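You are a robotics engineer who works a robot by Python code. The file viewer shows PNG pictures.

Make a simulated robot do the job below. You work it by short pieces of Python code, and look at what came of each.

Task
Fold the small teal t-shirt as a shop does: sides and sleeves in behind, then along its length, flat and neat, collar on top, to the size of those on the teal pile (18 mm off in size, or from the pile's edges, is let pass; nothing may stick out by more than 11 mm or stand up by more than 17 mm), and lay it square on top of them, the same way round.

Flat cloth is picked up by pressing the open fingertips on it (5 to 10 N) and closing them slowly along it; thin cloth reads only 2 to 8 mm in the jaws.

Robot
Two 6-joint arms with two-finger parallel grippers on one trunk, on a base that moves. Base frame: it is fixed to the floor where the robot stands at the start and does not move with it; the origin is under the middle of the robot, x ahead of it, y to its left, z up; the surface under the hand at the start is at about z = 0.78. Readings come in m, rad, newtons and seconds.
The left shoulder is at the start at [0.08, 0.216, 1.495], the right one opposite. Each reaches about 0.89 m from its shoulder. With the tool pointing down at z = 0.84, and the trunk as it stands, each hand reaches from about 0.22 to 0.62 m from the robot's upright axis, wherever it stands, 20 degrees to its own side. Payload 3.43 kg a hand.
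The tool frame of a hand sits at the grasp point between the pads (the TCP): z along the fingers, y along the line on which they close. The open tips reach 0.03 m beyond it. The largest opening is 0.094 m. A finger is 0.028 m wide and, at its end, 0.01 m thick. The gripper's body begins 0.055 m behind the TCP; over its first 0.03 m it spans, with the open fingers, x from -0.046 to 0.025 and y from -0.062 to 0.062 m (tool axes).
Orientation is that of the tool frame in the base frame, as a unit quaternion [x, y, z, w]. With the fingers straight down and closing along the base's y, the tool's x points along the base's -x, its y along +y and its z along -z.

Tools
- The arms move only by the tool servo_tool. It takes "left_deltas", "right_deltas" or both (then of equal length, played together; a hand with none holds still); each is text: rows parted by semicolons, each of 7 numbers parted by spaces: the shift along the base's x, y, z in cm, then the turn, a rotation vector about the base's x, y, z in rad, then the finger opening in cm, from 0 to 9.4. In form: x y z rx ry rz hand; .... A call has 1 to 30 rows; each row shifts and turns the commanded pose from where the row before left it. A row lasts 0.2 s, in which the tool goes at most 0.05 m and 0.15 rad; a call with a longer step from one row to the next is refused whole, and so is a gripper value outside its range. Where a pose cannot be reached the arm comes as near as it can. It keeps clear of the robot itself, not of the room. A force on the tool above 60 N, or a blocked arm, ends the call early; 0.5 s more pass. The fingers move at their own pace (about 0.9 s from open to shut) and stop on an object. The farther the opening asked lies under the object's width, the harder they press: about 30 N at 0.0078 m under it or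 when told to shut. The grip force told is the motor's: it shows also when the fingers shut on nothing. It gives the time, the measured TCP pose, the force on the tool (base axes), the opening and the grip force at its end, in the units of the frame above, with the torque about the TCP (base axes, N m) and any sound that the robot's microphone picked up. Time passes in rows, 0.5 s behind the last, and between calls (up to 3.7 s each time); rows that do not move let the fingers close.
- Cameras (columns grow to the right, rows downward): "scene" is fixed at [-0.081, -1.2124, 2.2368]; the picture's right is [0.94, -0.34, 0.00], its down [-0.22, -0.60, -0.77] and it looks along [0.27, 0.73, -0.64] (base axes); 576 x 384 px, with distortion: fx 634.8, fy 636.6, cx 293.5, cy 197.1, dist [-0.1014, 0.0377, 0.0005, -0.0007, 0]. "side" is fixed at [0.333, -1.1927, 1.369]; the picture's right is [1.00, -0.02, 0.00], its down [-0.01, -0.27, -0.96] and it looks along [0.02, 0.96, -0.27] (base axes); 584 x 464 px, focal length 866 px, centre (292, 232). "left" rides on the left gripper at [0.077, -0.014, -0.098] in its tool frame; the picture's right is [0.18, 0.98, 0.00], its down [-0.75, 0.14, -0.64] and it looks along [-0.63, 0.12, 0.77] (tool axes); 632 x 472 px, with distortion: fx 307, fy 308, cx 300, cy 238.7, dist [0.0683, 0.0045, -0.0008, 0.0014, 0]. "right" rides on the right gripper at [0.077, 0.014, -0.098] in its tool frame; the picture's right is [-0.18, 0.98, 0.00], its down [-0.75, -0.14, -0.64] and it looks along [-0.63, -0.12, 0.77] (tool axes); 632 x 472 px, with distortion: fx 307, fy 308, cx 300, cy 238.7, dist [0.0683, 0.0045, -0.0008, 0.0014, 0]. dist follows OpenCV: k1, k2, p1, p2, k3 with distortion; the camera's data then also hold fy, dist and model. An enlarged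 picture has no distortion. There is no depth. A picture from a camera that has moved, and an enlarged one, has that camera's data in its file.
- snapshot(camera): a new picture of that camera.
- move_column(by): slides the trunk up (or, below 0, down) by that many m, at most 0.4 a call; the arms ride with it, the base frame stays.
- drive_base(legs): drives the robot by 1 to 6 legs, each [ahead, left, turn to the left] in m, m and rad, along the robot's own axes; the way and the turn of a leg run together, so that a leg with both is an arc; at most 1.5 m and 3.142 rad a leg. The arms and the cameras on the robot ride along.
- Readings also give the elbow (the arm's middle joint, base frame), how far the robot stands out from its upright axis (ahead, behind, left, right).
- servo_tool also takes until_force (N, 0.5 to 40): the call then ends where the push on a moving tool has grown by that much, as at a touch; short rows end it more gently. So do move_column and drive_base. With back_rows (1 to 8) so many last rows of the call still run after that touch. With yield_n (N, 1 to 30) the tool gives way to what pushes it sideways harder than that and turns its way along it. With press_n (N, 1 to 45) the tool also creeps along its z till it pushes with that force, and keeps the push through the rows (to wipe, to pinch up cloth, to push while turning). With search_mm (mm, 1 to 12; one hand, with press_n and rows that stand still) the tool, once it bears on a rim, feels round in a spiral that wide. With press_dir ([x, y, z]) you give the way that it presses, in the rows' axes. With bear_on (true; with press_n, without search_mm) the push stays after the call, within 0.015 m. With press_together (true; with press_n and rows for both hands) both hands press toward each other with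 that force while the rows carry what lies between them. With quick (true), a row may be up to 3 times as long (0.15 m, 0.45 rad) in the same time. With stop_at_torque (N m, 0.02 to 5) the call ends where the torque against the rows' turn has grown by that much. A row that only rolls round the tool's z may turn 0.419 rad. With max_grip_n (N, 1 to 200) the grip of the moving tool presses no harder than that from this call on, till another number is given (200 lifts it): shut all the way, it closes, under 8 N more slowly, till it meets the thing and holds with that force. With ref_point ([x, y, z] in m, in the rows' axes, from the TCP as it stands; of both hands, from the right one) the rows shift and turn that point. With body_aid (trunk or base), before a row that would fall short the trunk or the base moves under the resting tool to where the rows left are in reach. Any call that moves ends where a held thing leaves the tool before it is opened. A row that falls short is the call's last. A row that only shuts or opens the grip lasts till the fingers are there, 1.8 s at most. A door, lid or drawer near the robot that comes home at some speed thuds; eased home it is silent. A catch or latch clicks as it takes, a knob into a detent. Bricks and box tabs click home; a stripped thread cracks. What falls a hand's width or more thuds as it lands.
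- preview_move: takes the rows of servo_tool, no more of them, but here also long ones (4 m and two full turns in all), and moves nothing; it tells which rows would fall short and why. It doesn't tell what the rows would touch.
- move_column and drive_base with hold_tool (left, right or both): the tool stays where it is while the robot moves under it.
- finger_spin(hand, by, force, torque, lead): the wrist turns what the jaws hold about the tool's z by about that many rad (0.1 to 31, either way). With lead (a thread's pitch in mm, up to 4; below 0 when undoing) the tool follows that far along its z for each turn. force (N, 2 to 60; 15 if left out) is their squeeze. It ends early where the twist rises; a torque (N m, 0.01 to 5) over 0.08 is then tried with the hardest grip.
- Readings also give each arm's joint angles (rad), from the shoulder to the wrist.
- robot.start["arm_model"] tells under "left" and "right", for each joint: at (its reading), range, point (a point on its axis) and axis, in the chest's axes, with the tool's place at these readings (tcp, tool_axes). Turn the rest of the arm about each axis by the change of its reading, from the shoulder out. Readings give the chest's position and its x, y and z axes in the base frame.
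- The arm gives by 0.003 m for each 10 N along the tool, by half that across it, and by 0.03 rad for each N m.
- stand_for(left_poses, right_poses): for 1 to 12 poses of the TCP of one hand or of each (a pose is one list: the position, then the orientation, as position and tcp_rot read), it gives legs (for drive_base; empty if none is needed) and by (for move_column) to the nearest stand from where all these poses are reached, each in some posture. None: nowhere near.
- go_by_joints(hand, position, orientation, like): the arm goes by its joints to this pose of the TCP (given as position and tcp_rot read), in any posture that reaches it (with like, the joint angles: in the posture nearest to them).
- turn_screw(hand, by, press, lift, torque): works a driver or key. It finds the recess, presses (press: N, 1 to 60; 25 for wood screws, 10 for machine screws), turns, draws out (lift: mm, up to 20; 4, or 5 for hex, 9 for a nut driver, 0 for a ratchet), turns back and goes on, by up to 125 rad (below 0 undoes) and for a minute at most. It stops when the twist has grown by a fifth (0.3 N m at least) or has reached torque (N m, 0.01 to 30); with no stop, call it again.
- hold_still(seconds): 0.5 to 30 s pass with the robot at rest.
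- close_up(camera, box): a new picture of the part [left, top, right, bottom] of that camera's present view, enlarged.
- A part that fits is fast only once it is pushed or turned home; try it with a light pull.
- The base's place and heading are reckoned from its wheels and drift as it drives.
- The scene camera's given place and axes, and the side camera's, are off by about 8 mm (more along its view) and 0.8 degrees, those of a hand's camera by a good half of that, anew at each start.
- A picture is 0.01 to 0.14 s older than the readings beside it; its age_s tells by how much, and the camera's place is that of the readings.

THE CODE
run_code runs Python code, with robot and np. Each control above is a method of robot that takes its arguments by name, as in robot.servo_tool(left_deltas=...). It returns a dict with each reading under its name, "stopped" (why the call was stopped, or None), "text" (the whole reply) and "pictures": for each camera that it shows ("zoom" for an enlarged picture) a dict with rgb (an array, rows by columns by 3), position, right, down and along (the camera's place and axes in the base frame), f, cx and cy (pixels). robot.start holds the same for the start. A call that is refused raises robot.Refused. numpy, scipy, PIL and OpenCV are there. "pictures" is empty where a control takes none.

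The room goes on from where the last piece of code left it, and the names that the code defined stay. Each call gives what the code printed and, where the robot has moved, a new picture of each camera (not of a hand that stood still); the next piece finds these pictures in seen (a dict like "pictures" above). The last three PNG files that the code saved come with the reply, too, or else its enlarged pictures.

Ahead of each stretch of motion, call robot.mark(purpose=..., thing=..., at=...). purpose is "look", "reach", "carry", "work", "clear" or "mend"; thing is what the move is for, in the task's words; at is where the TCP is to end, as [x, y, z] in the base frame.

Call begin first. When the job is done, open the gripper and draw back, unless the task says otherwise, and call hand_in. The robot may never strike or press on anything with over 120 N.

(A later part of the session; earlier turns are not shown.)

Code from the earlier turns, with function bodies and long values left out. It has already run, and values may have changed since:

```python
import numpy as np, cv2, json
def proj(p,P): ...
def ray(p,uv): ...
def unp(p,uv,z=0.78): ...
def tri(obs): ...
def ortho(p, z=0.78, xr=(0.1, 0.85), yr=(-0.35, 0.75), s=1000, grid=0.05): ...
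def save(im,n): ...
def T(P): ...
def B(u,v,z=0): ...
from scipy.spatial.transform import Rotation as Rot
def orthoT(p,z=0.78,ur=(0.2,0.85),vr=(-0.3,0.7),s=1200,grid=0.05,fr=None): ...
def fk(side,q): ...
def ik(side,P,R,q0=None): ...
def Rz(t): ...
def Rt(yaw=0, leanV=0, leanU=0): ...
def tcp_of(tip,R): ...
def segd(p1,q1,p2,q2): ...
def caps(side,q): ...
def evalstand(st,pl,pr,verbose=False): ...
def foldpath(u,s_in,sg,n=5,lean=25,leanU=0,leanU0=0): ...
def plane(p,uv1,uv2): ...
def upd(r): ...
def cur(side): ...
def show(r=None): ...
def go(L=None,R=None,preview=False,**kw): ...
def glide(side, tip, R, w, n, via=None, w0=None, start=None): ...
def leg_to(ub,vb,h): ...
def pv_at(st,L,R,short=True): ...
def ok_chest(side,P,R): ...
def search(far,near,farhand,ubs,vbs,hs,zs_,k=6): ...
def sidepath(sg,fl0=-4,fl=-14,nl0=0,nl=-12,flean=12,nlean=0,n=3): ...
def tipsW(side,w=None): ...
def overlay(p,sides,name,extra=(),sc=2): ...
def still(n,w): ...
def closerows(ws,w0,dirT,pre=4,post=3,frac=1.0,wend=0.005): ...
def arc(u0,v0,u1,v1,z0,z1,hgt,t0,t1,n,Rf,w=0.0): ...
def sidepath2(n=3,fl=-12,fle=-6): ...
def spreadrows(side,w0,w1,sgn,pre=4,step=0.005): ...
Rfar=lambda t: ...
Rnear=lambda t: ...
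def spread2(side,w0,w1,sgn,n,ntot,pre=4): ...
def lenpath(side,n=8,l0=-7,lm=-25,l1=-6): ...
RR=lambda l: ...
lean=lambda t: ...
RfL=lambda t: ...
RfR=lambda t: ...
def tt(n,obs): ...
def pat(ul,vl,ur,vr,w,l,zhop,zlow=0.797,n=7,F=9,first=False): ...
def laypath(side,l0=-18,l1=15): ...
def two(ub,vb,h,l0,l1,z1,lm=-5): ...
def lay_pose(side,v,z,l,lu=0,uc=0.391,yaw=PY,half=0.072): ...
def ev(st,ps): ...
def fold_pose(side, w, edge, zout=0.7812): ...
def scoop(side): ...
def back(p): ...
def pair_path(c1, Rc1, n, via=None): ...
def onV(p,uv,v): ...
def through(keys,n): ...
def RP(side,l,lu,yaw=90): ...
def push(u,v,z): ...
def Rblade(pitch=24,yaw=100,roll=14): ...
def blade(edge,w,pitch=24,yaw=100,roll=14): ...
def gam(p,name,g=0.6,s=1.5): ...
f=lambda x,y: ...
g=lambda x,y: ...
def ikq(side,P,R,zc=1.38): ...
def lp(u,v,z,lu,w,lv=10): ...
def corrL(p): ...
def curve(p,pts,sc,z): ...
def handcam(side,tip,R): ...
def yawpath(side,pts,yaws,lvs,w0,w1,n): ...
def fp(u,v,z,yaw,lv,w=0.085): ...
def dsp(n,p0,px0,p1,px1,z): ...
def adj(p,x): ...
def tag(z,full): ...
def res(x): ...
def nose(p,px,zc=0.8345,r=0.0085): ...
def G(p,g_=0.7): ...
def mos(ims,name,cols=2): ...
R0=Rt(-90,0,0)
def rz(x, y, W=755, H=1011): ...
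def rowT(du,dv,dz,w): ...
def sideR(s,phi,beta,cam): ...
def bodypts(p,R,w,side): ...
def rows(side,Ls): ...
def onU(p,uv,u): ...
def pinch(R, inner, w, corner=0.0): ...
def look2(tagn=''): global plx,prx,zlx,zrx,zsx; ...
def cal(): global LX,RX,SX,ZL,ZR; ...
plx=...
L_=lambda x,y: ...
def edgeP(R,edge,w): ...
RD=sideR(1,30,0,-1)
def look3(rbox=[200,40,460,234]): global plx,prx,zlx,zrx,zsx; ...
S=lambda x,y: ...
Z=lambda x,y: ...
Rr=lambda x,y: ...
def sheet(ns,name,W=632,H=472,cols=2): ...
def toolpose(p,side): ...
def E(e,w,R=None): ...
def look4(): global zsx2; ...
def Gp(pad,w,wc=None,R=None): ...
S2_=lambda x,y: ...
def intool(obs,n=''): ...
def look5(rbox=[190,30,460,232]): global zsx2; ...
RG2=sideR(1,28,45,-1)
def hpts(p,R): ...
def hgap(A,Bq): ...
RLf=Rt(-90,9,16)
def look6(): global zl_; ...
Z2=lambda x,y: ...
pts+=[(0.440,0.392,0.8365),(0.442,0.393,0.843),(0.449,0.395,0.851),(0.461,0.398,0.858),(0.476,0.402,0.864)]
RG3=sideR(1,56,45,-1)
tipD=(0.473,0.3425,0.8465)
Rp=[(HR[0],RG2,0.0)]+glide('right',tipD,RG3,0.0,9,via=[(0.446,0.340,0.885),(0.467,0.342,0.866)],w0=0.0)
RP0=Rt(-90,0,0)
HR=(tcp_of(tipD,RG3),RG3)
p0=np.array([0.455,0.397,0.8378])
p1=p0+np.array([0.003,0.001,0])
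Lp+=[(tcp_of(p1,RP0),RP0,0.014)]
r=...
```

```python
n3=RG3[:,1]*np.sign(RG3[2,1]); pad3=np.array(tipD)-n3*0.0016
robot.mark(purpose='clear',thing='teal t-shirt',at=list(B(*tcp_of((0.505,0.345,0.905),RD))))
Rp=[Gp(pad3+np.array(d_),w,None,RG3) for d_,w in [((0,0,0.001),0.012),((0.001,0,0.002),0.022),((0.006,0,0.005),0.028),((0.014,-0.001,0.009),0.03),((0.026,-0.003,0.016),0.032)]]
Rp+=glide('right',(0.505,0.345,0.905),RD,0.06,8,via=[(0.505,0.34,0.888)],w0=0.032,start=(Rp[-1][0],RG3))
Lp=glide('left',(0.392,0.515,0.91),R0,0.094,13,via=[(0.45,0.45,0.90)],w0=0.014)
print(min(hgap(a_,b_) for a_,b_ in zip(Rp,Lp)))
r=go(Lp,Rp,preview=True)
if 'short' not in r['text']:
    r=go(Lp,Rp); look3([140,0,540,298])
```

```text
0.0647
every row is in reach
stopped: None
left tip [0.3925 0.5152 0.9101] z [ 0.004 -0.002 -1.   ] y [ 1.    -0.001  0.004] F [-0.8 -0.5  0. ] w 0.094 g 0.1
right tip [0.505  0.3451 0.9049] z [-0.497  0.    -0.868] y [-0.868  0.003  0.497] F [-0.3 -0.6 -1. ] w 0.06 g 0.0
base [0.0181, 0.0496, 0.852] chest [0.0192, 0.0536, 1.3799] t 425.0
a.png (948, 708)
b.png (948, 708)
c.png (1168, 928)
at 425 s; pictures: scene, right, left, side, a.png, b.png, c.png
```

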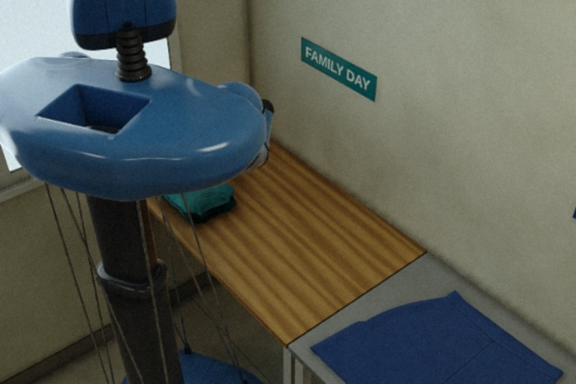

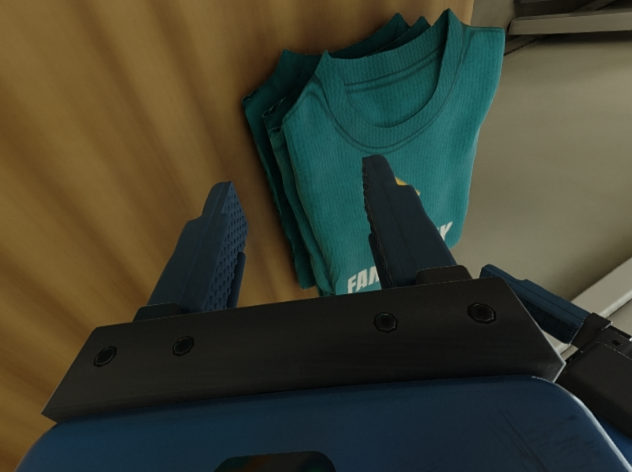

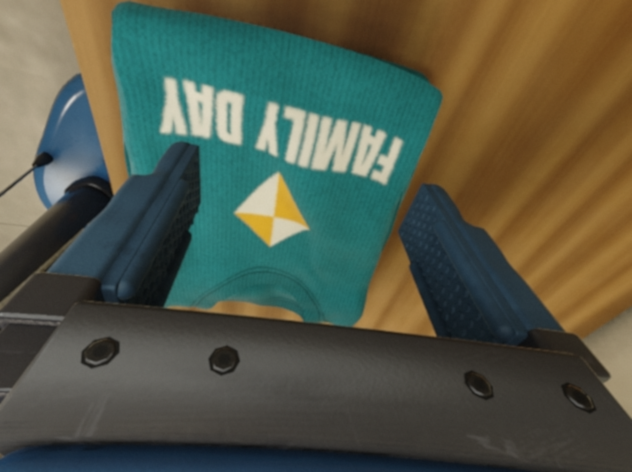

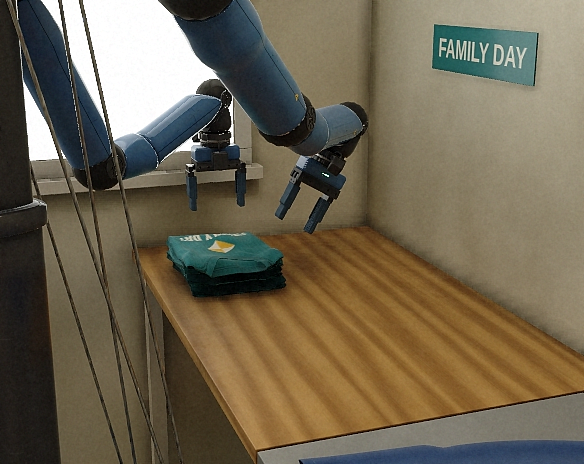

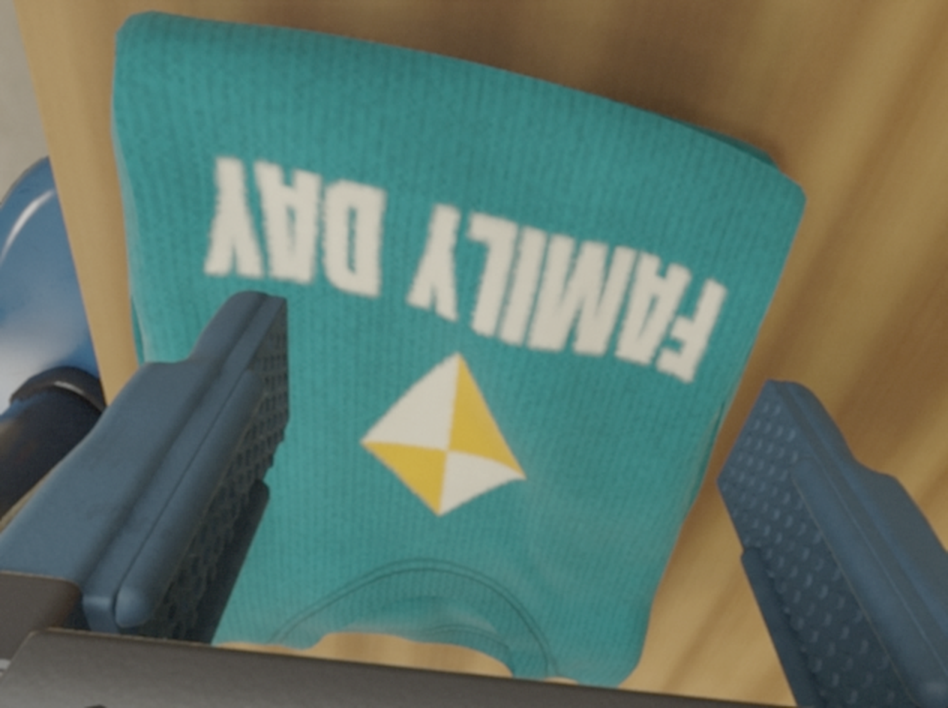

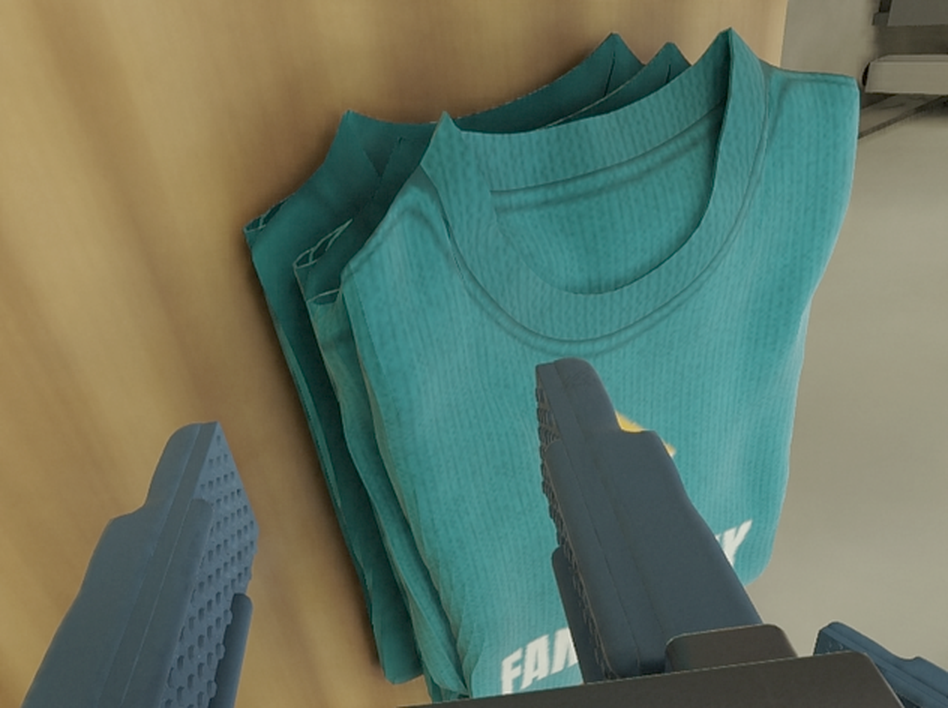

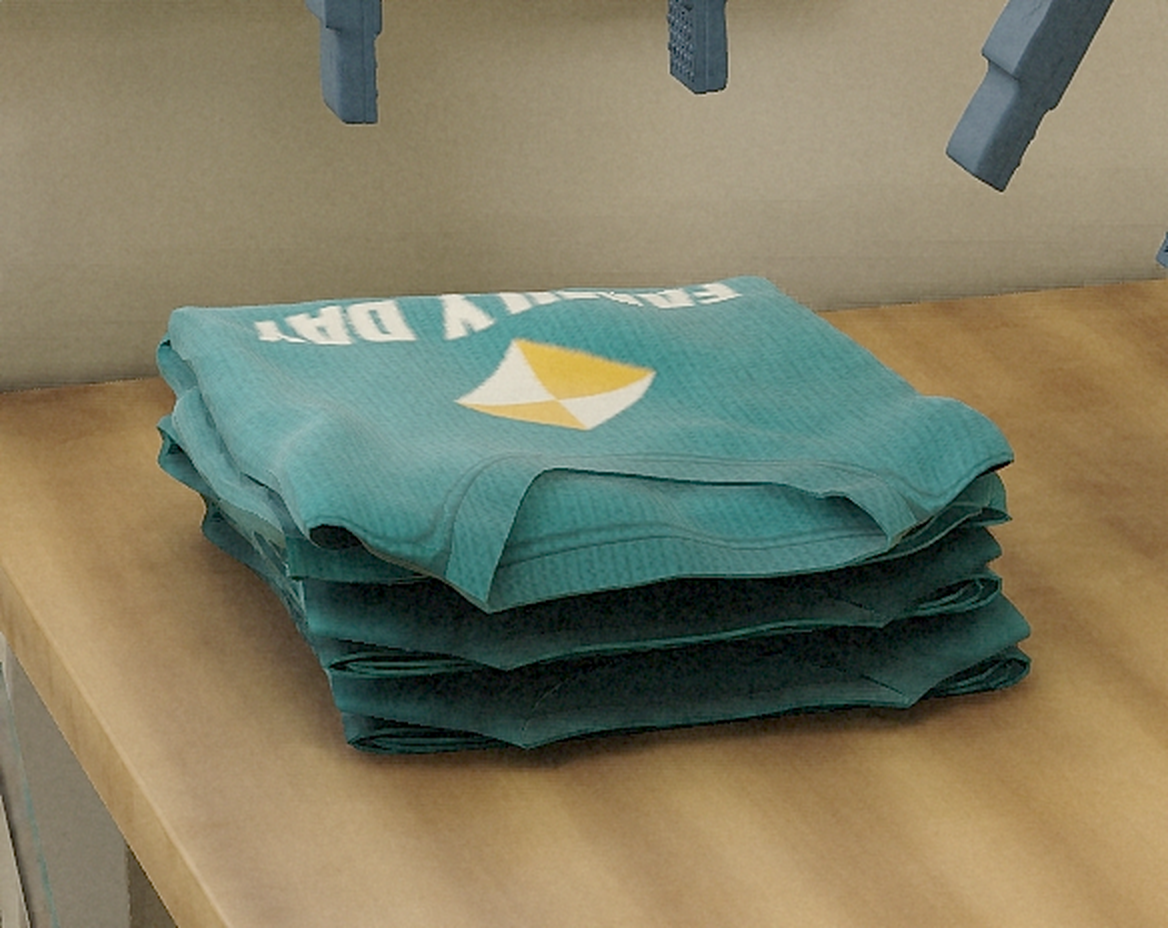

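```python
tt('far shoulder',[S(1013,458),Rr(341,274)])
tt('far hem low',[S(1010,518),Rr(306,302)])
tt('far tip',[S(890,548),Rr(445,112)])
tt('near tip',[S(489,612),Rr(729,29)])
tt('near sh',[S(308,532),Rr(857,80)])
tt('diamond c',[S(556,399),Z(447,451)])
tt('diamond far',[S(656,373),Z(526,478)])
tt('diamond +V',[S(518,339),Z(459,351)])
tt('F far top',[S(742,293),Z(726,285)])
tt('Y near top',[S(255,321),Z(217,158)])
tt('front band',[S(620,470),Rr(590,294)])
print('far edge from right (bottom)')
for uv in [(306,302),(322,360),(338,405),(350,450),(370,500),(392,560),(412,630),(428,685)]:
    print(uv,[T(unp(ZR,f(*uv),z)).round(4) for z in (0.826,0.832)])
print('far edge from right (top)')
for uv in [(341,274),(352,330),(366,380),(378,440),(398,500),(425,565),(455,640)]:
    print(uv,[T(unp(ZR,f(*uv),z)).round(4) for z in (0.840,0.848)])
print('side silhouette on U planes')
for uv in [(750,277),(768,281),(830,322),(880,358),(920,394),(955,399),(985,420),(1008,445)]:
    print(uv,[onU(SX,g(*uv),u).round(4) for u in (0.462,0.469,0.476)])
print('nose')
for uv in [(125,25),(150,12),(250,24),(350,38),(450,56),(550,83),(650,112),(740,148),(790,178),(805,198)]:
    print(uv,[T(unp(ZL,f(*uv),z)).round(4) for z in (0.83,0.842)])
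print('nose top silhouette')
for uv in [(185,307),(280,305),(380,297),(480,292),(580,288),(660,285),(750,277)]:
    print(uv,[onV(SX,g(*uv),v).round(4) for v in (0.53,0.545)])
q1=robot.close_up(camera='side',box=[230,230,300,286])['pictures']['zoom']; gam(q1,'a.png',0.6,1.5)
q2=robot.close_up(camera='side',box=[158,228,228,284])['pictures']['zoom']; gam(q2,'b.png',0.6,1.5)
zsc=robot.close_up(camera='scene',box=[150,165,246,235])['pictures']['zoom']; gam(zsc,'c.png',0.6,1.5)
```

```text
far shoulder [0.4816 0.3273 0.8479] [0.0007 0.0007]
far hem low [0.4848 0.3386 0.8266] [0.0009 0.0009]
far tip [0.4374 0.3025 0.8351] [0.0001 0.0001]
near tip [0.3271 0.3077 0.8287] [0.0004 0.0004]
near sh [0.2851 0.3315 0.8473] [0.0007 0.0007]
diamond c [0.3835 0.4465 0.8407] [0.0002 0.0002]
diamond far [0.4124 0.4436 0.8463] [0.0004 0.0004]
diamond +V [0.3829 0.4886 0.8468] [0.0008 0.0008]
F far top [0.4588 0.5204 0.8431] [0.0031 0.0031]
Y near top [0.3152 0.5314 0.8473] [0.0001 0.0001]
front band [0.3855 0.3716 0.8375] [0.0057 0.0057]
far edge from right (bottom)
(306, 302) [array([0.4854, 0.3383, 0.826 ]), array([0.4875, 0.3361, 0.832 ])]
(322, 360) [array([0.4852, 0.3562, 0.826 ]), array([0.4874, 0.3535, 0.832 ])]
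(338, 405) [array([0.484, 0.372, 0.826]), array([0.4862, 0.3688, 0.832 ])]
(350, 450) [array([0.484 , 0.3887, 0.826 ]), array([0.4862, 0.3849, 0.832 ])]
(370, 500) [array([0.4816, 0.4103, 0.826 ]), array([0.4838, 0.4059, 0.832 ])]
(392, 560) [array([0.479 , 0.4394, 0.826 ]), array([0.4814, 0.4341, 0.832 ])]
(412, 630) [array([0.478 , 0.4775, 0.826 ]), array([0.4804, 0.4711, 0.832 ])]
(428, 685) [array([0.4769, 0.5127, 0.826 ]), array([0.4794, 0.5052, 0.832 ])]
far edge from right (top)
(341, 274) [array([0.4789, 0.3297, 0.84  ]), array([0.4823, 0.3268, 0.848 ])]
(352, 330) [array([0.4795, 0.3452, 0.84  ]), array([0.4828, 0.3416, 0.848 ])]
(366, 380) [array([0.4788, 0.3608, 0.84  ]), array([0.4822, 0.3567, 0.848 ])]
(378, 440) [array([0.4794, 0.381 , 0.84  ]), array([0.4828, 0.376 , 0.848 ])]
(398, 500) [array([0.4774, 0.4052, 0.84  ]), array([0.4808, 0.3991, 0.848 ])]
(425, 565) [array([0.4728, 0.4366, 0.84  ]), array([0.4764, 0.4291, 0.848 ])]
(455, 640) [array([0.4669, 0.4799, 0.84  ]), array([0.4708, 0.4706, 0.848 ])]
side silhouette on U planes
(750, 277) [array([0.462 , 0.5127, 0.8514]), array([0.469 , 0.5361, 0.8443]), array([0.476 , 0.5595, 0.8373])]
(768, 281) [array([0.462 , 0.4941, 0.8552]), array([0.469 , 0.5173, 0.8482]), array([0.476 , 0.5405, 0.8412])]
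(830, 322) [array([0.462 , 0.4331, 0.8596]), array([0.469 , 0.4554, 0.8526]), array([0.476 , 0.4778, 0.8457])]
(880, 358) [array([0.462 , 0.3864, 0.8621]), array([0.469 , 0.4082, 0.8552]), array([0.476 , 0.4299, 0.8482])]
(920, 394) [array([0.462 , 0.3508, 0.8619]), array([0.469, 0.372, 0.855]), array([0.476 , 0.3933, 0.848 ])]
(955, 399) [array([0.462 , 0.3204, 0.8693]), array([0.469 , 0.3413, 0.8625]), array([0.476 , 0.3621, 0.8556])]
(985, 420) [array([0.462 , 0.2953, 0.8708]), array([0.469 , 0.3158, 0.8639]), array([0.476 , 0.3364, 0.8571])]
(1008, 445) [array([0.462 , 0.2766, 0.8694]), array([0.469 , 0.2968, 0.8625]), array([0.476 , 0.3171, 0.8557])]
nose
(125, 25) [array([0.2902, 0.5531, 0.83  ]), array([0.2954, 0.555 , 0.842 ])]
(150, 12) [array([0.2966, 0.5569, 0.83  ]), array([0.3014, 0.5586, 0.842 ])]
(250, 24) [array([0.3202, 0.5587, 0.83  ]), array([0.3236, 0.5603, 0.842 ])]
(350, 38) [array([0.3444, 0.5602, 0.83  ]), array([0.3464, 0.5617, 0.842 ])]
(450, 56) [array([0.3693, 0.5608, 0.83  ]), array([0.3698, 0.5623, 0.842 ])]
(550, 83) [array([0.3954, 0.5596, 0.83  ]), array([0.3943, 0.5612, 0.842 ])]
(650, 112) [array([0.4229, 0.5579, 0.83  ]), array([0.4202, 0.5595, 0.842 ])]
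(740, 148) [array([0.4498, 0.5539, 0.83  ]), array([0.4455, 0.5558, 0.842 ])]
(790, 178) [array([0.4667, 0.5492, 0.83  ]), array([0.4614, 0.5514, 0.842 ])]
(805, 198) [array([0.4733, 0.545 , 0.83  ]), array([0.4676, 0.5474, 0.842 ])]
nose top silhouette
(185, 307) [array([0.2942, 0.53  , 0.8541]), array([0.2972, 0.545 , 0.8497])]
(280, 305) [array([0.3225, 0.53  , 0.8519]), array([0.3258, 0.545 , 0.8474])]
(380, 297) [array([0.3527, 0.53  , 0.8513]), array([0.3562, 0.545 , 0.8468])]
(480, 292) [array([0.3832, 0.53  , 0.8498]), array([0.387 , 0.545 , 0.8453])]
(580, 288) [array([0.414, 0.53 , 0.848]), array([0.418 , 0.545 , 0.8435])]
(660, 285) [array([0.4389, 0.53  , 0.8465]), array([0.4431, 0.545 , 0.8419])]
(750, 277) [array([0.4672, 0.53  , 0.8462]), array([0.4717, 0.545 , 0.8417])]
a.png (876, 696)
b.png (876, 696)
c.png (864, 576)
at 425 s; pictures: a.png, b.png, c.png
```

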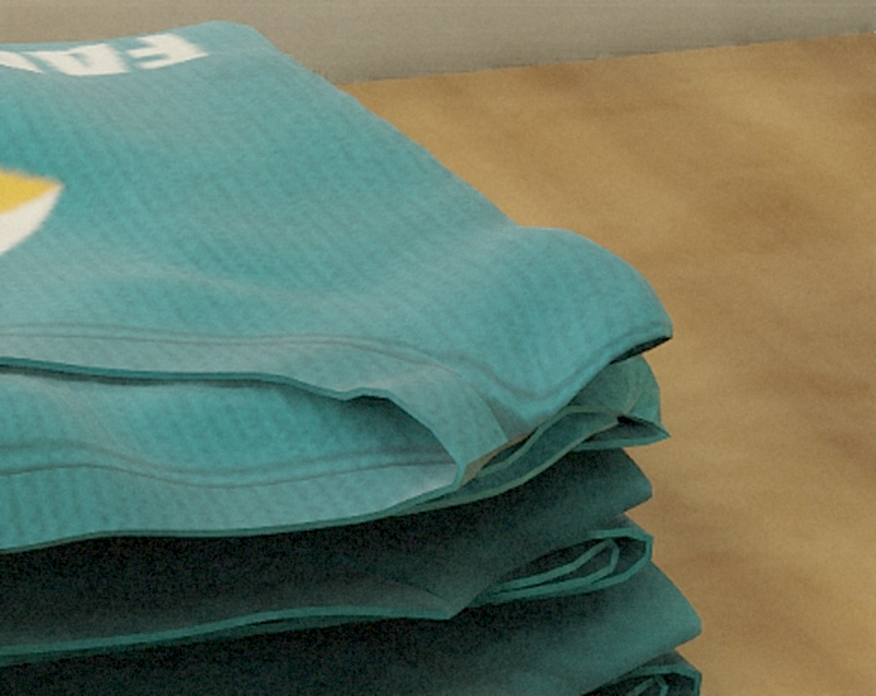

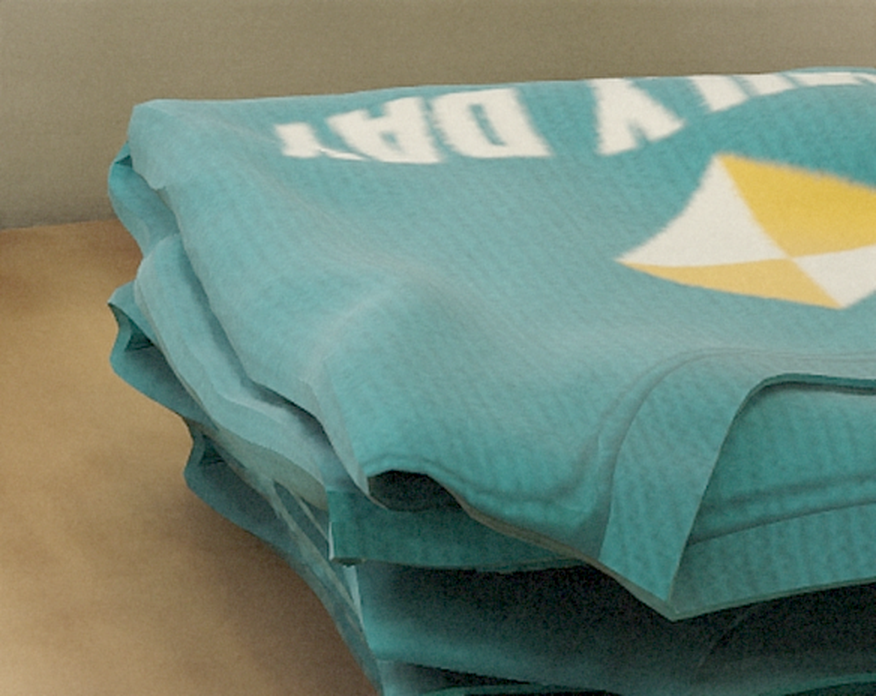

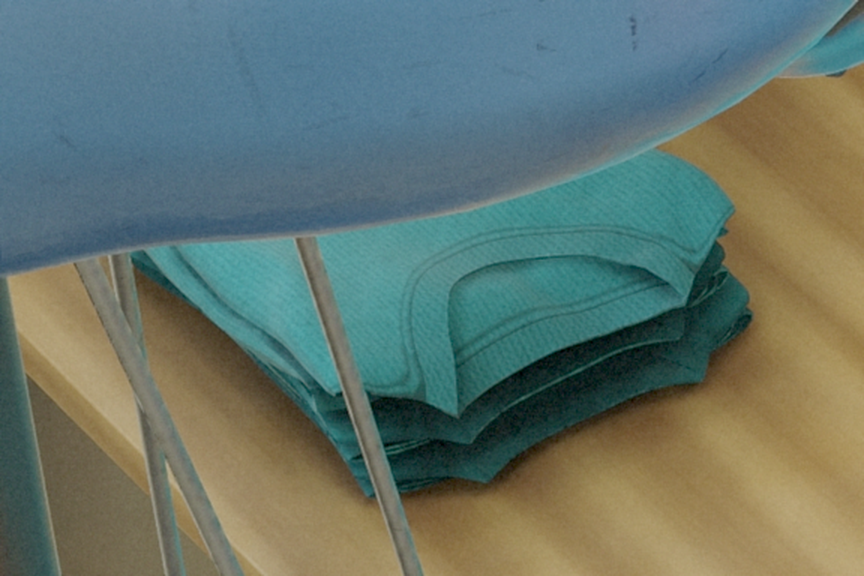

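```python
RQ=sideR(1,8,0,-1); wq=0.012
eq=np.array([0.4745,0.360,0.838])
tq=edgeP(RQ,eq,wq); th_=edgeP(RQ,eq+np.array([0.001,-0.004,0.02]),wq)
robot.mark(purpose='mend',thing='teal t-shirt',at=list(B(*tcp_of(tq,RQ))))
Rp=glide('right',th_,RQ,wq,8,via=[th_+np.array([0.003,0,0.035])],w0=wq)
Rp+=[E(eq+np.array(d_),wq,RQ) for d_ in [(0.001,-0.0035,0.013),(0.0005,-0.002,0.007),(0,-0.0005,0.002),(0,0.001,0),(0,0.001,0)]]
Rp+=[E(eq+np.array(d_),wq,RQ) for d_ in [(0,0.001,0.004),(0,0.001,0.013)]]
Rp+=glide('right',(0.505,0.345,0.905),RD,0.06,7,via=[(0.462,0.358,0.89)],w0=wq,start=(Rp[-1][0],RQ))
r=go(None,Rp,preview=True)
if 'short' not in r['text']:
    r=go(None,Rp); look3([140,0,540,298])
```

```text
every row is in reach
stopped: None
left tip [0.3928 0.5153 0.9099] z [ 0.004 -0.002 -1.   ] y [ 1.    -0.001  0.004] F [-0.5 -0.7  0.2] w 0.094 g 0.0
right tip [0.5053 0.3457 0.9053] z [-0.504  0.006 -0.864] y [-0.864 -0.003  0.504] F [-1.2 -1.  -0.5] w 0.0604 g 0.2
base [0.0181, 0.0496, 0.852] chest [0.0194, 0.0539, 1.3799] t 429.7
a.png (948, 708)
b.png (948, 708)
c.png (1168, 928)
at 430 s; pictures: scene, side, a.png, b.png, c.png
```

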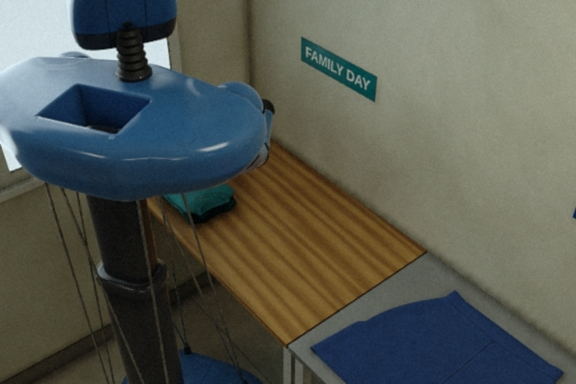

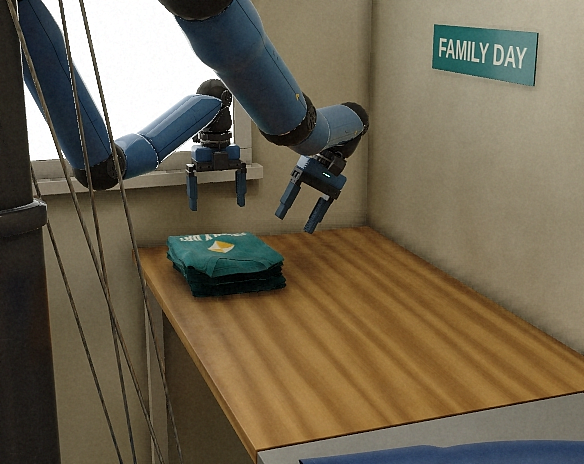

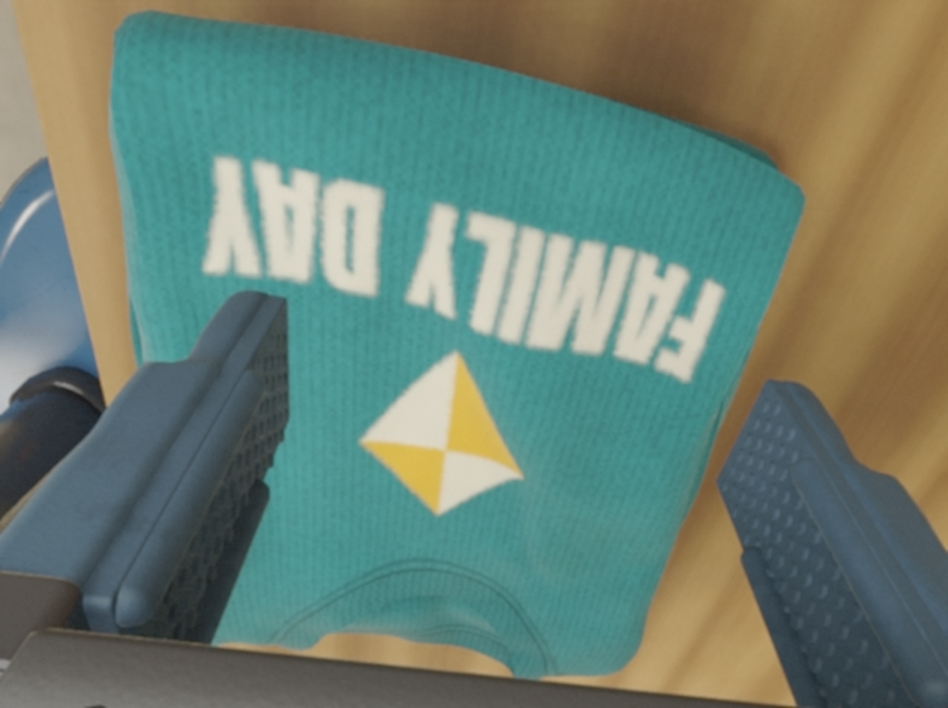

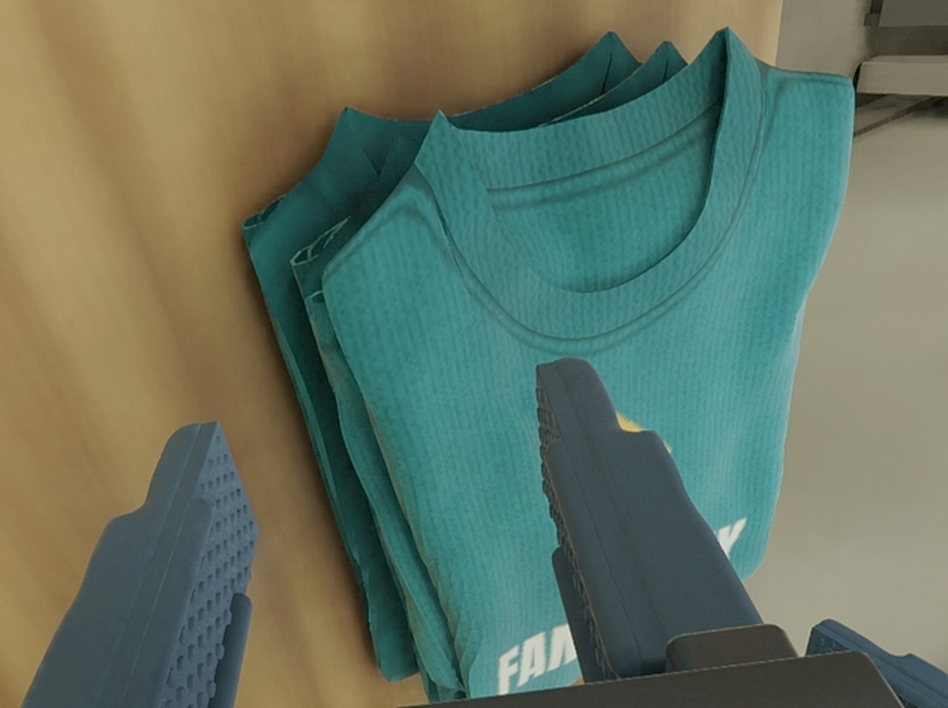

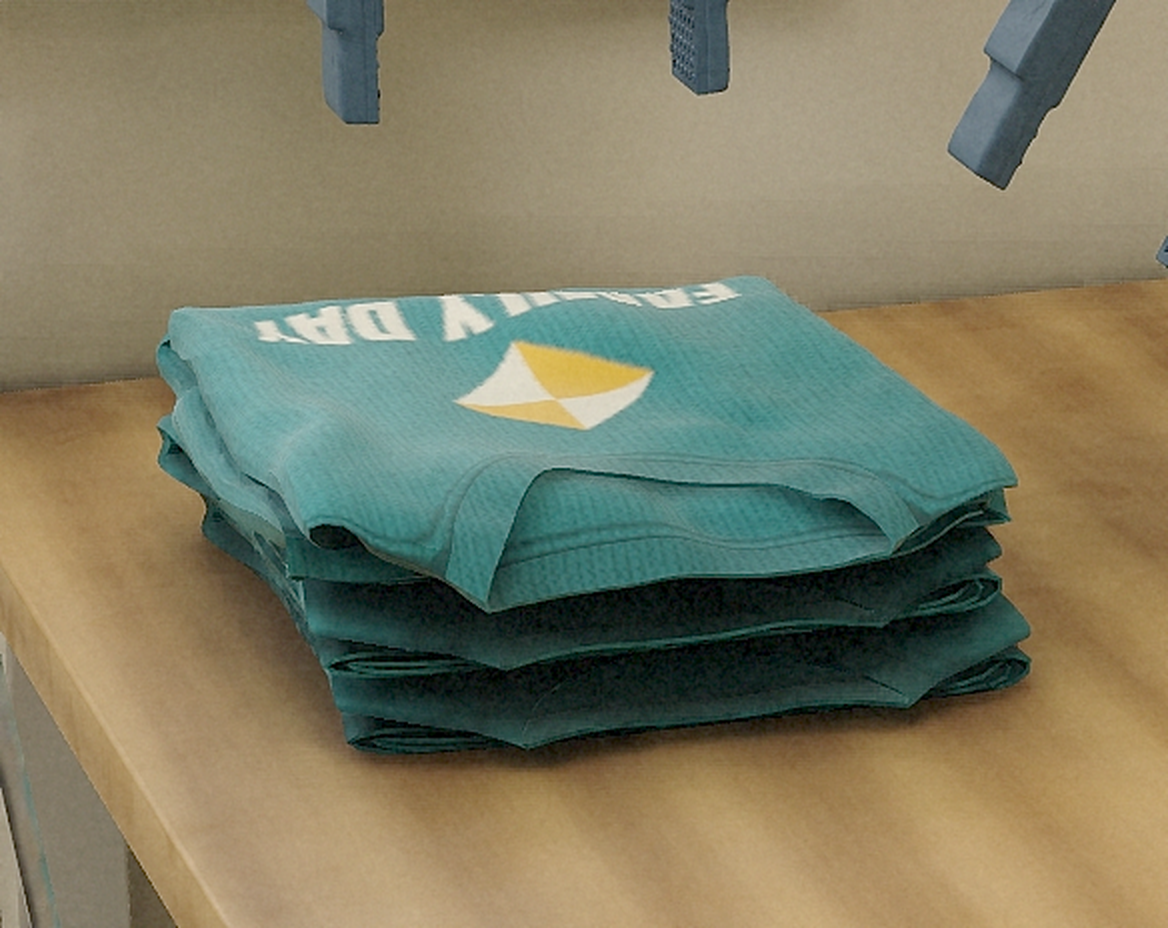

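```python
tt('far shoulder',[S(1018,484),Rr(323,272)])
tt('far hem low',[S(1010,518),Rr(303,298)])
tt('far tip',[S(891,553),Rr(441,110)])
tt('near tip',[S(489,612),Rr(726,28)])
tt('near sh',[S(308,532),Rr(853,79)])
tt('pile up near tip',[S(503,667),Rr(667,41)])
tt('pile low near tip',[S(527,748),Rr(611,31)])
tt('pile low far tip',[S(908,707),Rr(346,107)])
print('side silhouette on U planes')
for uv in [(750,277),(830,322),(880,358),(920,396),(955,417),(990,445),(1010,466)]:
    print(uv,[onU(SX,g(*uv),u).round(4) for u in (0.469,0.476,0.481)])
print('near silhouette from right on U planes')
for uv in [(853,85),(850,150),(838,220),(820,275),(803,320),(792,400),(780,480),(768,540),(755,572)]:
    print(uv,[onU(ZR,f(*uv),u).round(4) for u in (0.29,0.30,0.315)])
print('near ridge from side on V planes')
for uv in [(280,460),(300,428),(330,410),(360,415)]:
    print(uv,[onV(SX,g(*uv),v).round(4) for v in (0.39,0.41,0.43)])
q=robot.close_up(camera='right',box=[400,0,520,260])['pictures']['zoom']; gam(q,'a.png',0.6,1.5)
q2=robot.close_up(camera='left',box=[90,0,330,330])['pictures']['zoom']; gam(q2,'b.png',0.7,1.5)
```

```text
far shoulder [0.4832 0.3287 0.84  ] [0.0003 0.0003]
far hem low [0.4848 0.3385 0.8266] [0.001 0.001]
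far tip [0.4375 0.3028 0.8337] [0.0001 0.0001]
near tip [0.3271 0.3078 0.8287] [0.0005 0.0005]
near sh [0.2851 0.3314 0.8474] [0.0006 0.0006]
pile up near tip [0.3319 0.3103 0.8109] [0.0007 0.0007]
pile low near tip [0.3365 0.3061 0.7892] [0.0003 0.0003]
pile low far tip [0.4423 0.303  0.7889] [0.0002 0.0002]
side silhouette on U planes
(750, 277) [array([0.469 , 0.5361, 0.8443]), array([0.476 , 0.5595, 0.8373]), array([0.481 , 0.5763, 0.8322])]
(830, 322) [array([0.469 , 0.4554, 0.8526]), array([0.476 , 0.4778, 0.8457]), array([0.481 , 0.4938, 0.8407])]
(880, 358) [array([0.469 , 0.4082, 0.8552]), array([0.476 , 0.4299, 0.8482]), array([0.481 , 0.4455, 0.8433])]
(920, 396) [array([0.469 , 0.372 , 0.8544]), array([0.476 , 0.3933, 0.8474]), array([0.481 , 0.4085, 0.8425])]
(955, 417) [array([0.469 , 0.3414, 0.8572]), array([0.476 , 0.3623, 0.8503]), array([0.481 , 0.3772, 0.8454])]
(990, 445) [array([0.469 , 0.3118, 0.858 ]), array([0.476 , 0.3322, 0.8512]), array([0.481 , 0.3468, 0.8462])]
(1010, 466) [array([0.469 , 0.2953, 0.8571]), array([0.476 , 0.3155, 0.8502]), array([0.481 , 0.33  , 0.8452])]
near silhouette from right on U planes
(853, 85) [array([0.29  , 0.3317, 0.8503]), array([0.3   , 0.3292, 0.8568]), array([0.315 , 0.3254, 0.8666])]
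(850, 150) [array([0.29  , 0.3509, 0.8534]), array([0.3   , 0.3476, 0.8598]), array([0.315 , 0.3427, 0.8694])]
(838, 220) [array([0.29  , 0.3738, 0.8538]), array([0.3   , 0.3697, 0.8602]), array([0.315 , 0.3635, 0.8698])]
(820, 275) [array([0.29  , 0.3944, 0.8508]), array([0.3   , 0.3895, 0.8573]), array([0.315 , 0.3822, 0.867 ])]
(803, 320) [array([0.29  , 0.4133, 0.847 ]), array([0.3   , 0.4077, 0.8537]), array([0.315 , 0.3994, 0.8637])]
(792, 400) [array([0.29  , 0.4489, 0.8483]), array([0.3   , 0.442 , 0.8549]), array([0.315 , 0.4317, 0.8648])]
(780, 480) [array([0.29  , 0.4903, 0.8494]), array([0.3   , 0.4819, 0.8559]), array([0.315 , 0.4692, 0.8658])]
(768, 540) [array([0.29  , 0.5268, 0.8487]), array([0.3   , 0.5171, 0.8553]), array([0.315 , 0.5024, 0.8651])]
(755, 572) [array([0.29  , 0.5509, 0.8446]), array([0.3   , 0.5402, 0.8514]), array([0.315 , 0.5242, 0.8615])]
near ridge from side on V planes
(280, 460) [array([0.2906, 0.39  , 0.8497]), array([0.2949, 0.41  , 0.8432]), array([0.2992, 0.43  , 0.8367])]
(300, 428) [array([0.2965, 0.39  , 0.8582]), array([0.3008, 0.41  , 0.8518]), array([0.3052, 0.43  , 0.8454])]
(330, 410) [array([0.305 , 0.39  , 0.8625]), array([0.3095, 0.41  , 0.8561]), array([0.314 , 0.43  , 0.8498])]
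(360, 415) [array([0.3133, 0.39  , 0.8601]), array([0.3179, 0.41  , 0.8538]), array([0.3225, 0.43  , 0.8474])]
a.png (948, 708)
b.png (948, 708)
at 430 s; pictures: a.png, b.png
```

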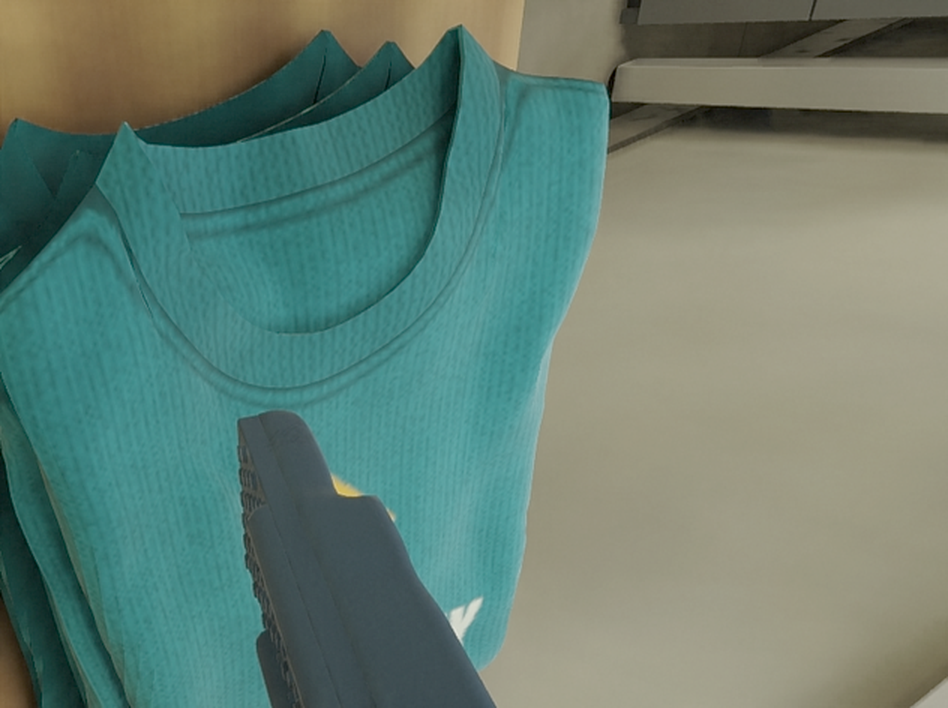

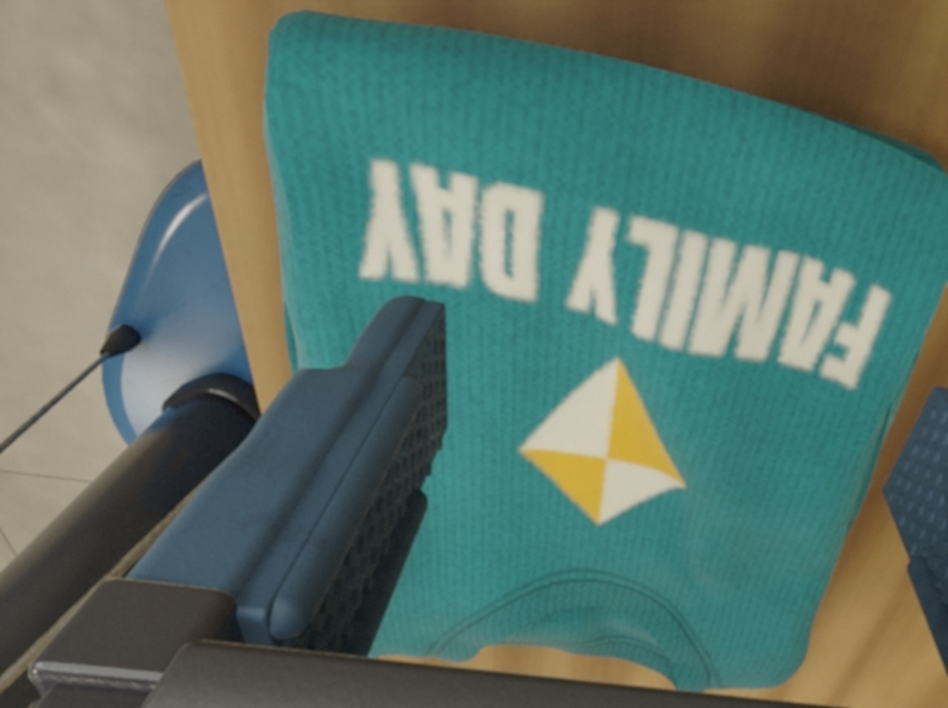

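```python
RN=sideR(-1,8,0,1); print(np.degrees(Rot.from_matrix(RN.T@R0).magnitude()))
en=np.array([0.2915,0.372,0.838])
tn=edgeP(RN,en,wq); tnh=edgeP(RN,en+np.array([-0.001,-0.004,0.022]),wq); print(tn)
robot.mark(purpose='mend',thing='teal t-shirt',at=list(B(*tcp_of(tn,RN))))
Lp=glide('left',tnh,RN,wq,11,via=[tnh+np.array([0.003,0.005,0.04])],w0=wq)
Lp+=[E(en+np.array(d_),wq,RN) for d_ in [(-0.001,-0.0035,0.014),(-0.0005,-0.002,0.007),(0,-0.0005,0.002),(0,0.001,0),(0,0.001,0)]]
Lp+=[E(en+np.array(d_),wq,RN) for d_ in [(0,0.001,0.004),(0,0.001,0.013)]]
Lp+=glide('left',(0.325,0.49,0.925),R0,0.094,9,via=[(0.307,0.375,0.905)],w0=wq,start=(Lp[-1][0],RN))
r=go(Lp,None,preview=True)
```

```text
7.999999999999998
[0.3073 0.372  0.8402]
left hand would fall short: row 24, 25, 26 (row 24: joint 5 at its end (1 is at the shoulder); short by 0.02 m and 0.017 rad; the last pose is in reach with the trunk moved by 0.05 m; with body_aid the robot looks for a place from which the rows are in reach)
at 430 s; pictures: scene, side
```

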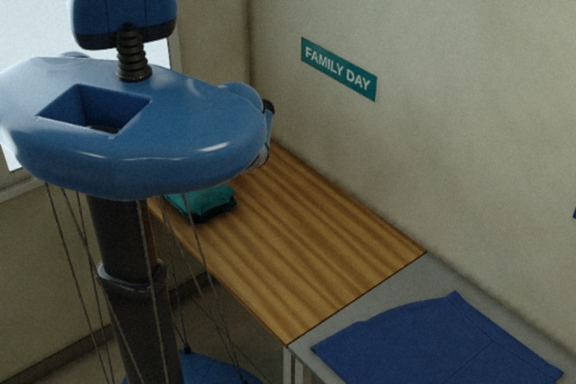

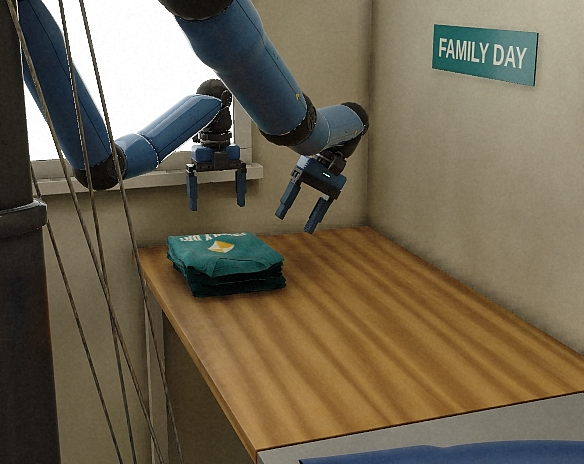

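```python
RE=sideR(-1,12,0,1)
Lp=Lp[:18]
Lp+=glide('left',(0.335,0.49,0.915),RE,0.094,9,via=[(0.307,0.375,0.90)],w0=wq,start=(Lp[-1][0],RN))
r=go(Lp,None,preview=True)
if 'short' not in r['text']:
    r=go(Lp,None,max_grip_n=200); look3([140,0,540,298]); gam(plx,'a.png',0.6,1.5)
```

```text
every row is in reach
stopped: None
left tip [0.3347 0.4902 0.9152] z [ 0.205  0.001 -0.979] y [0.979 0.001 0.205] F [-0.3 -0.9  0.2] w 0.094 g 0.1
right tip [0.5049 0.3456 0.905 ] z [-0.501  0.006 -0.865] y [-0.865 -0.003  0.501] F [-0.1  0.1  0.4] w 0.0604 g 0.0
base [0.0181, 0.0496, 0.852] chest [0.0191, 0.0539, 1.3799] t 435.6
a.png (948, 708)
b.png (948, 708)
c.png (1168, 928)
a.png (948, 708)
at 436 s; pictures: scene, left, side, b.png, c.png, a.png
```

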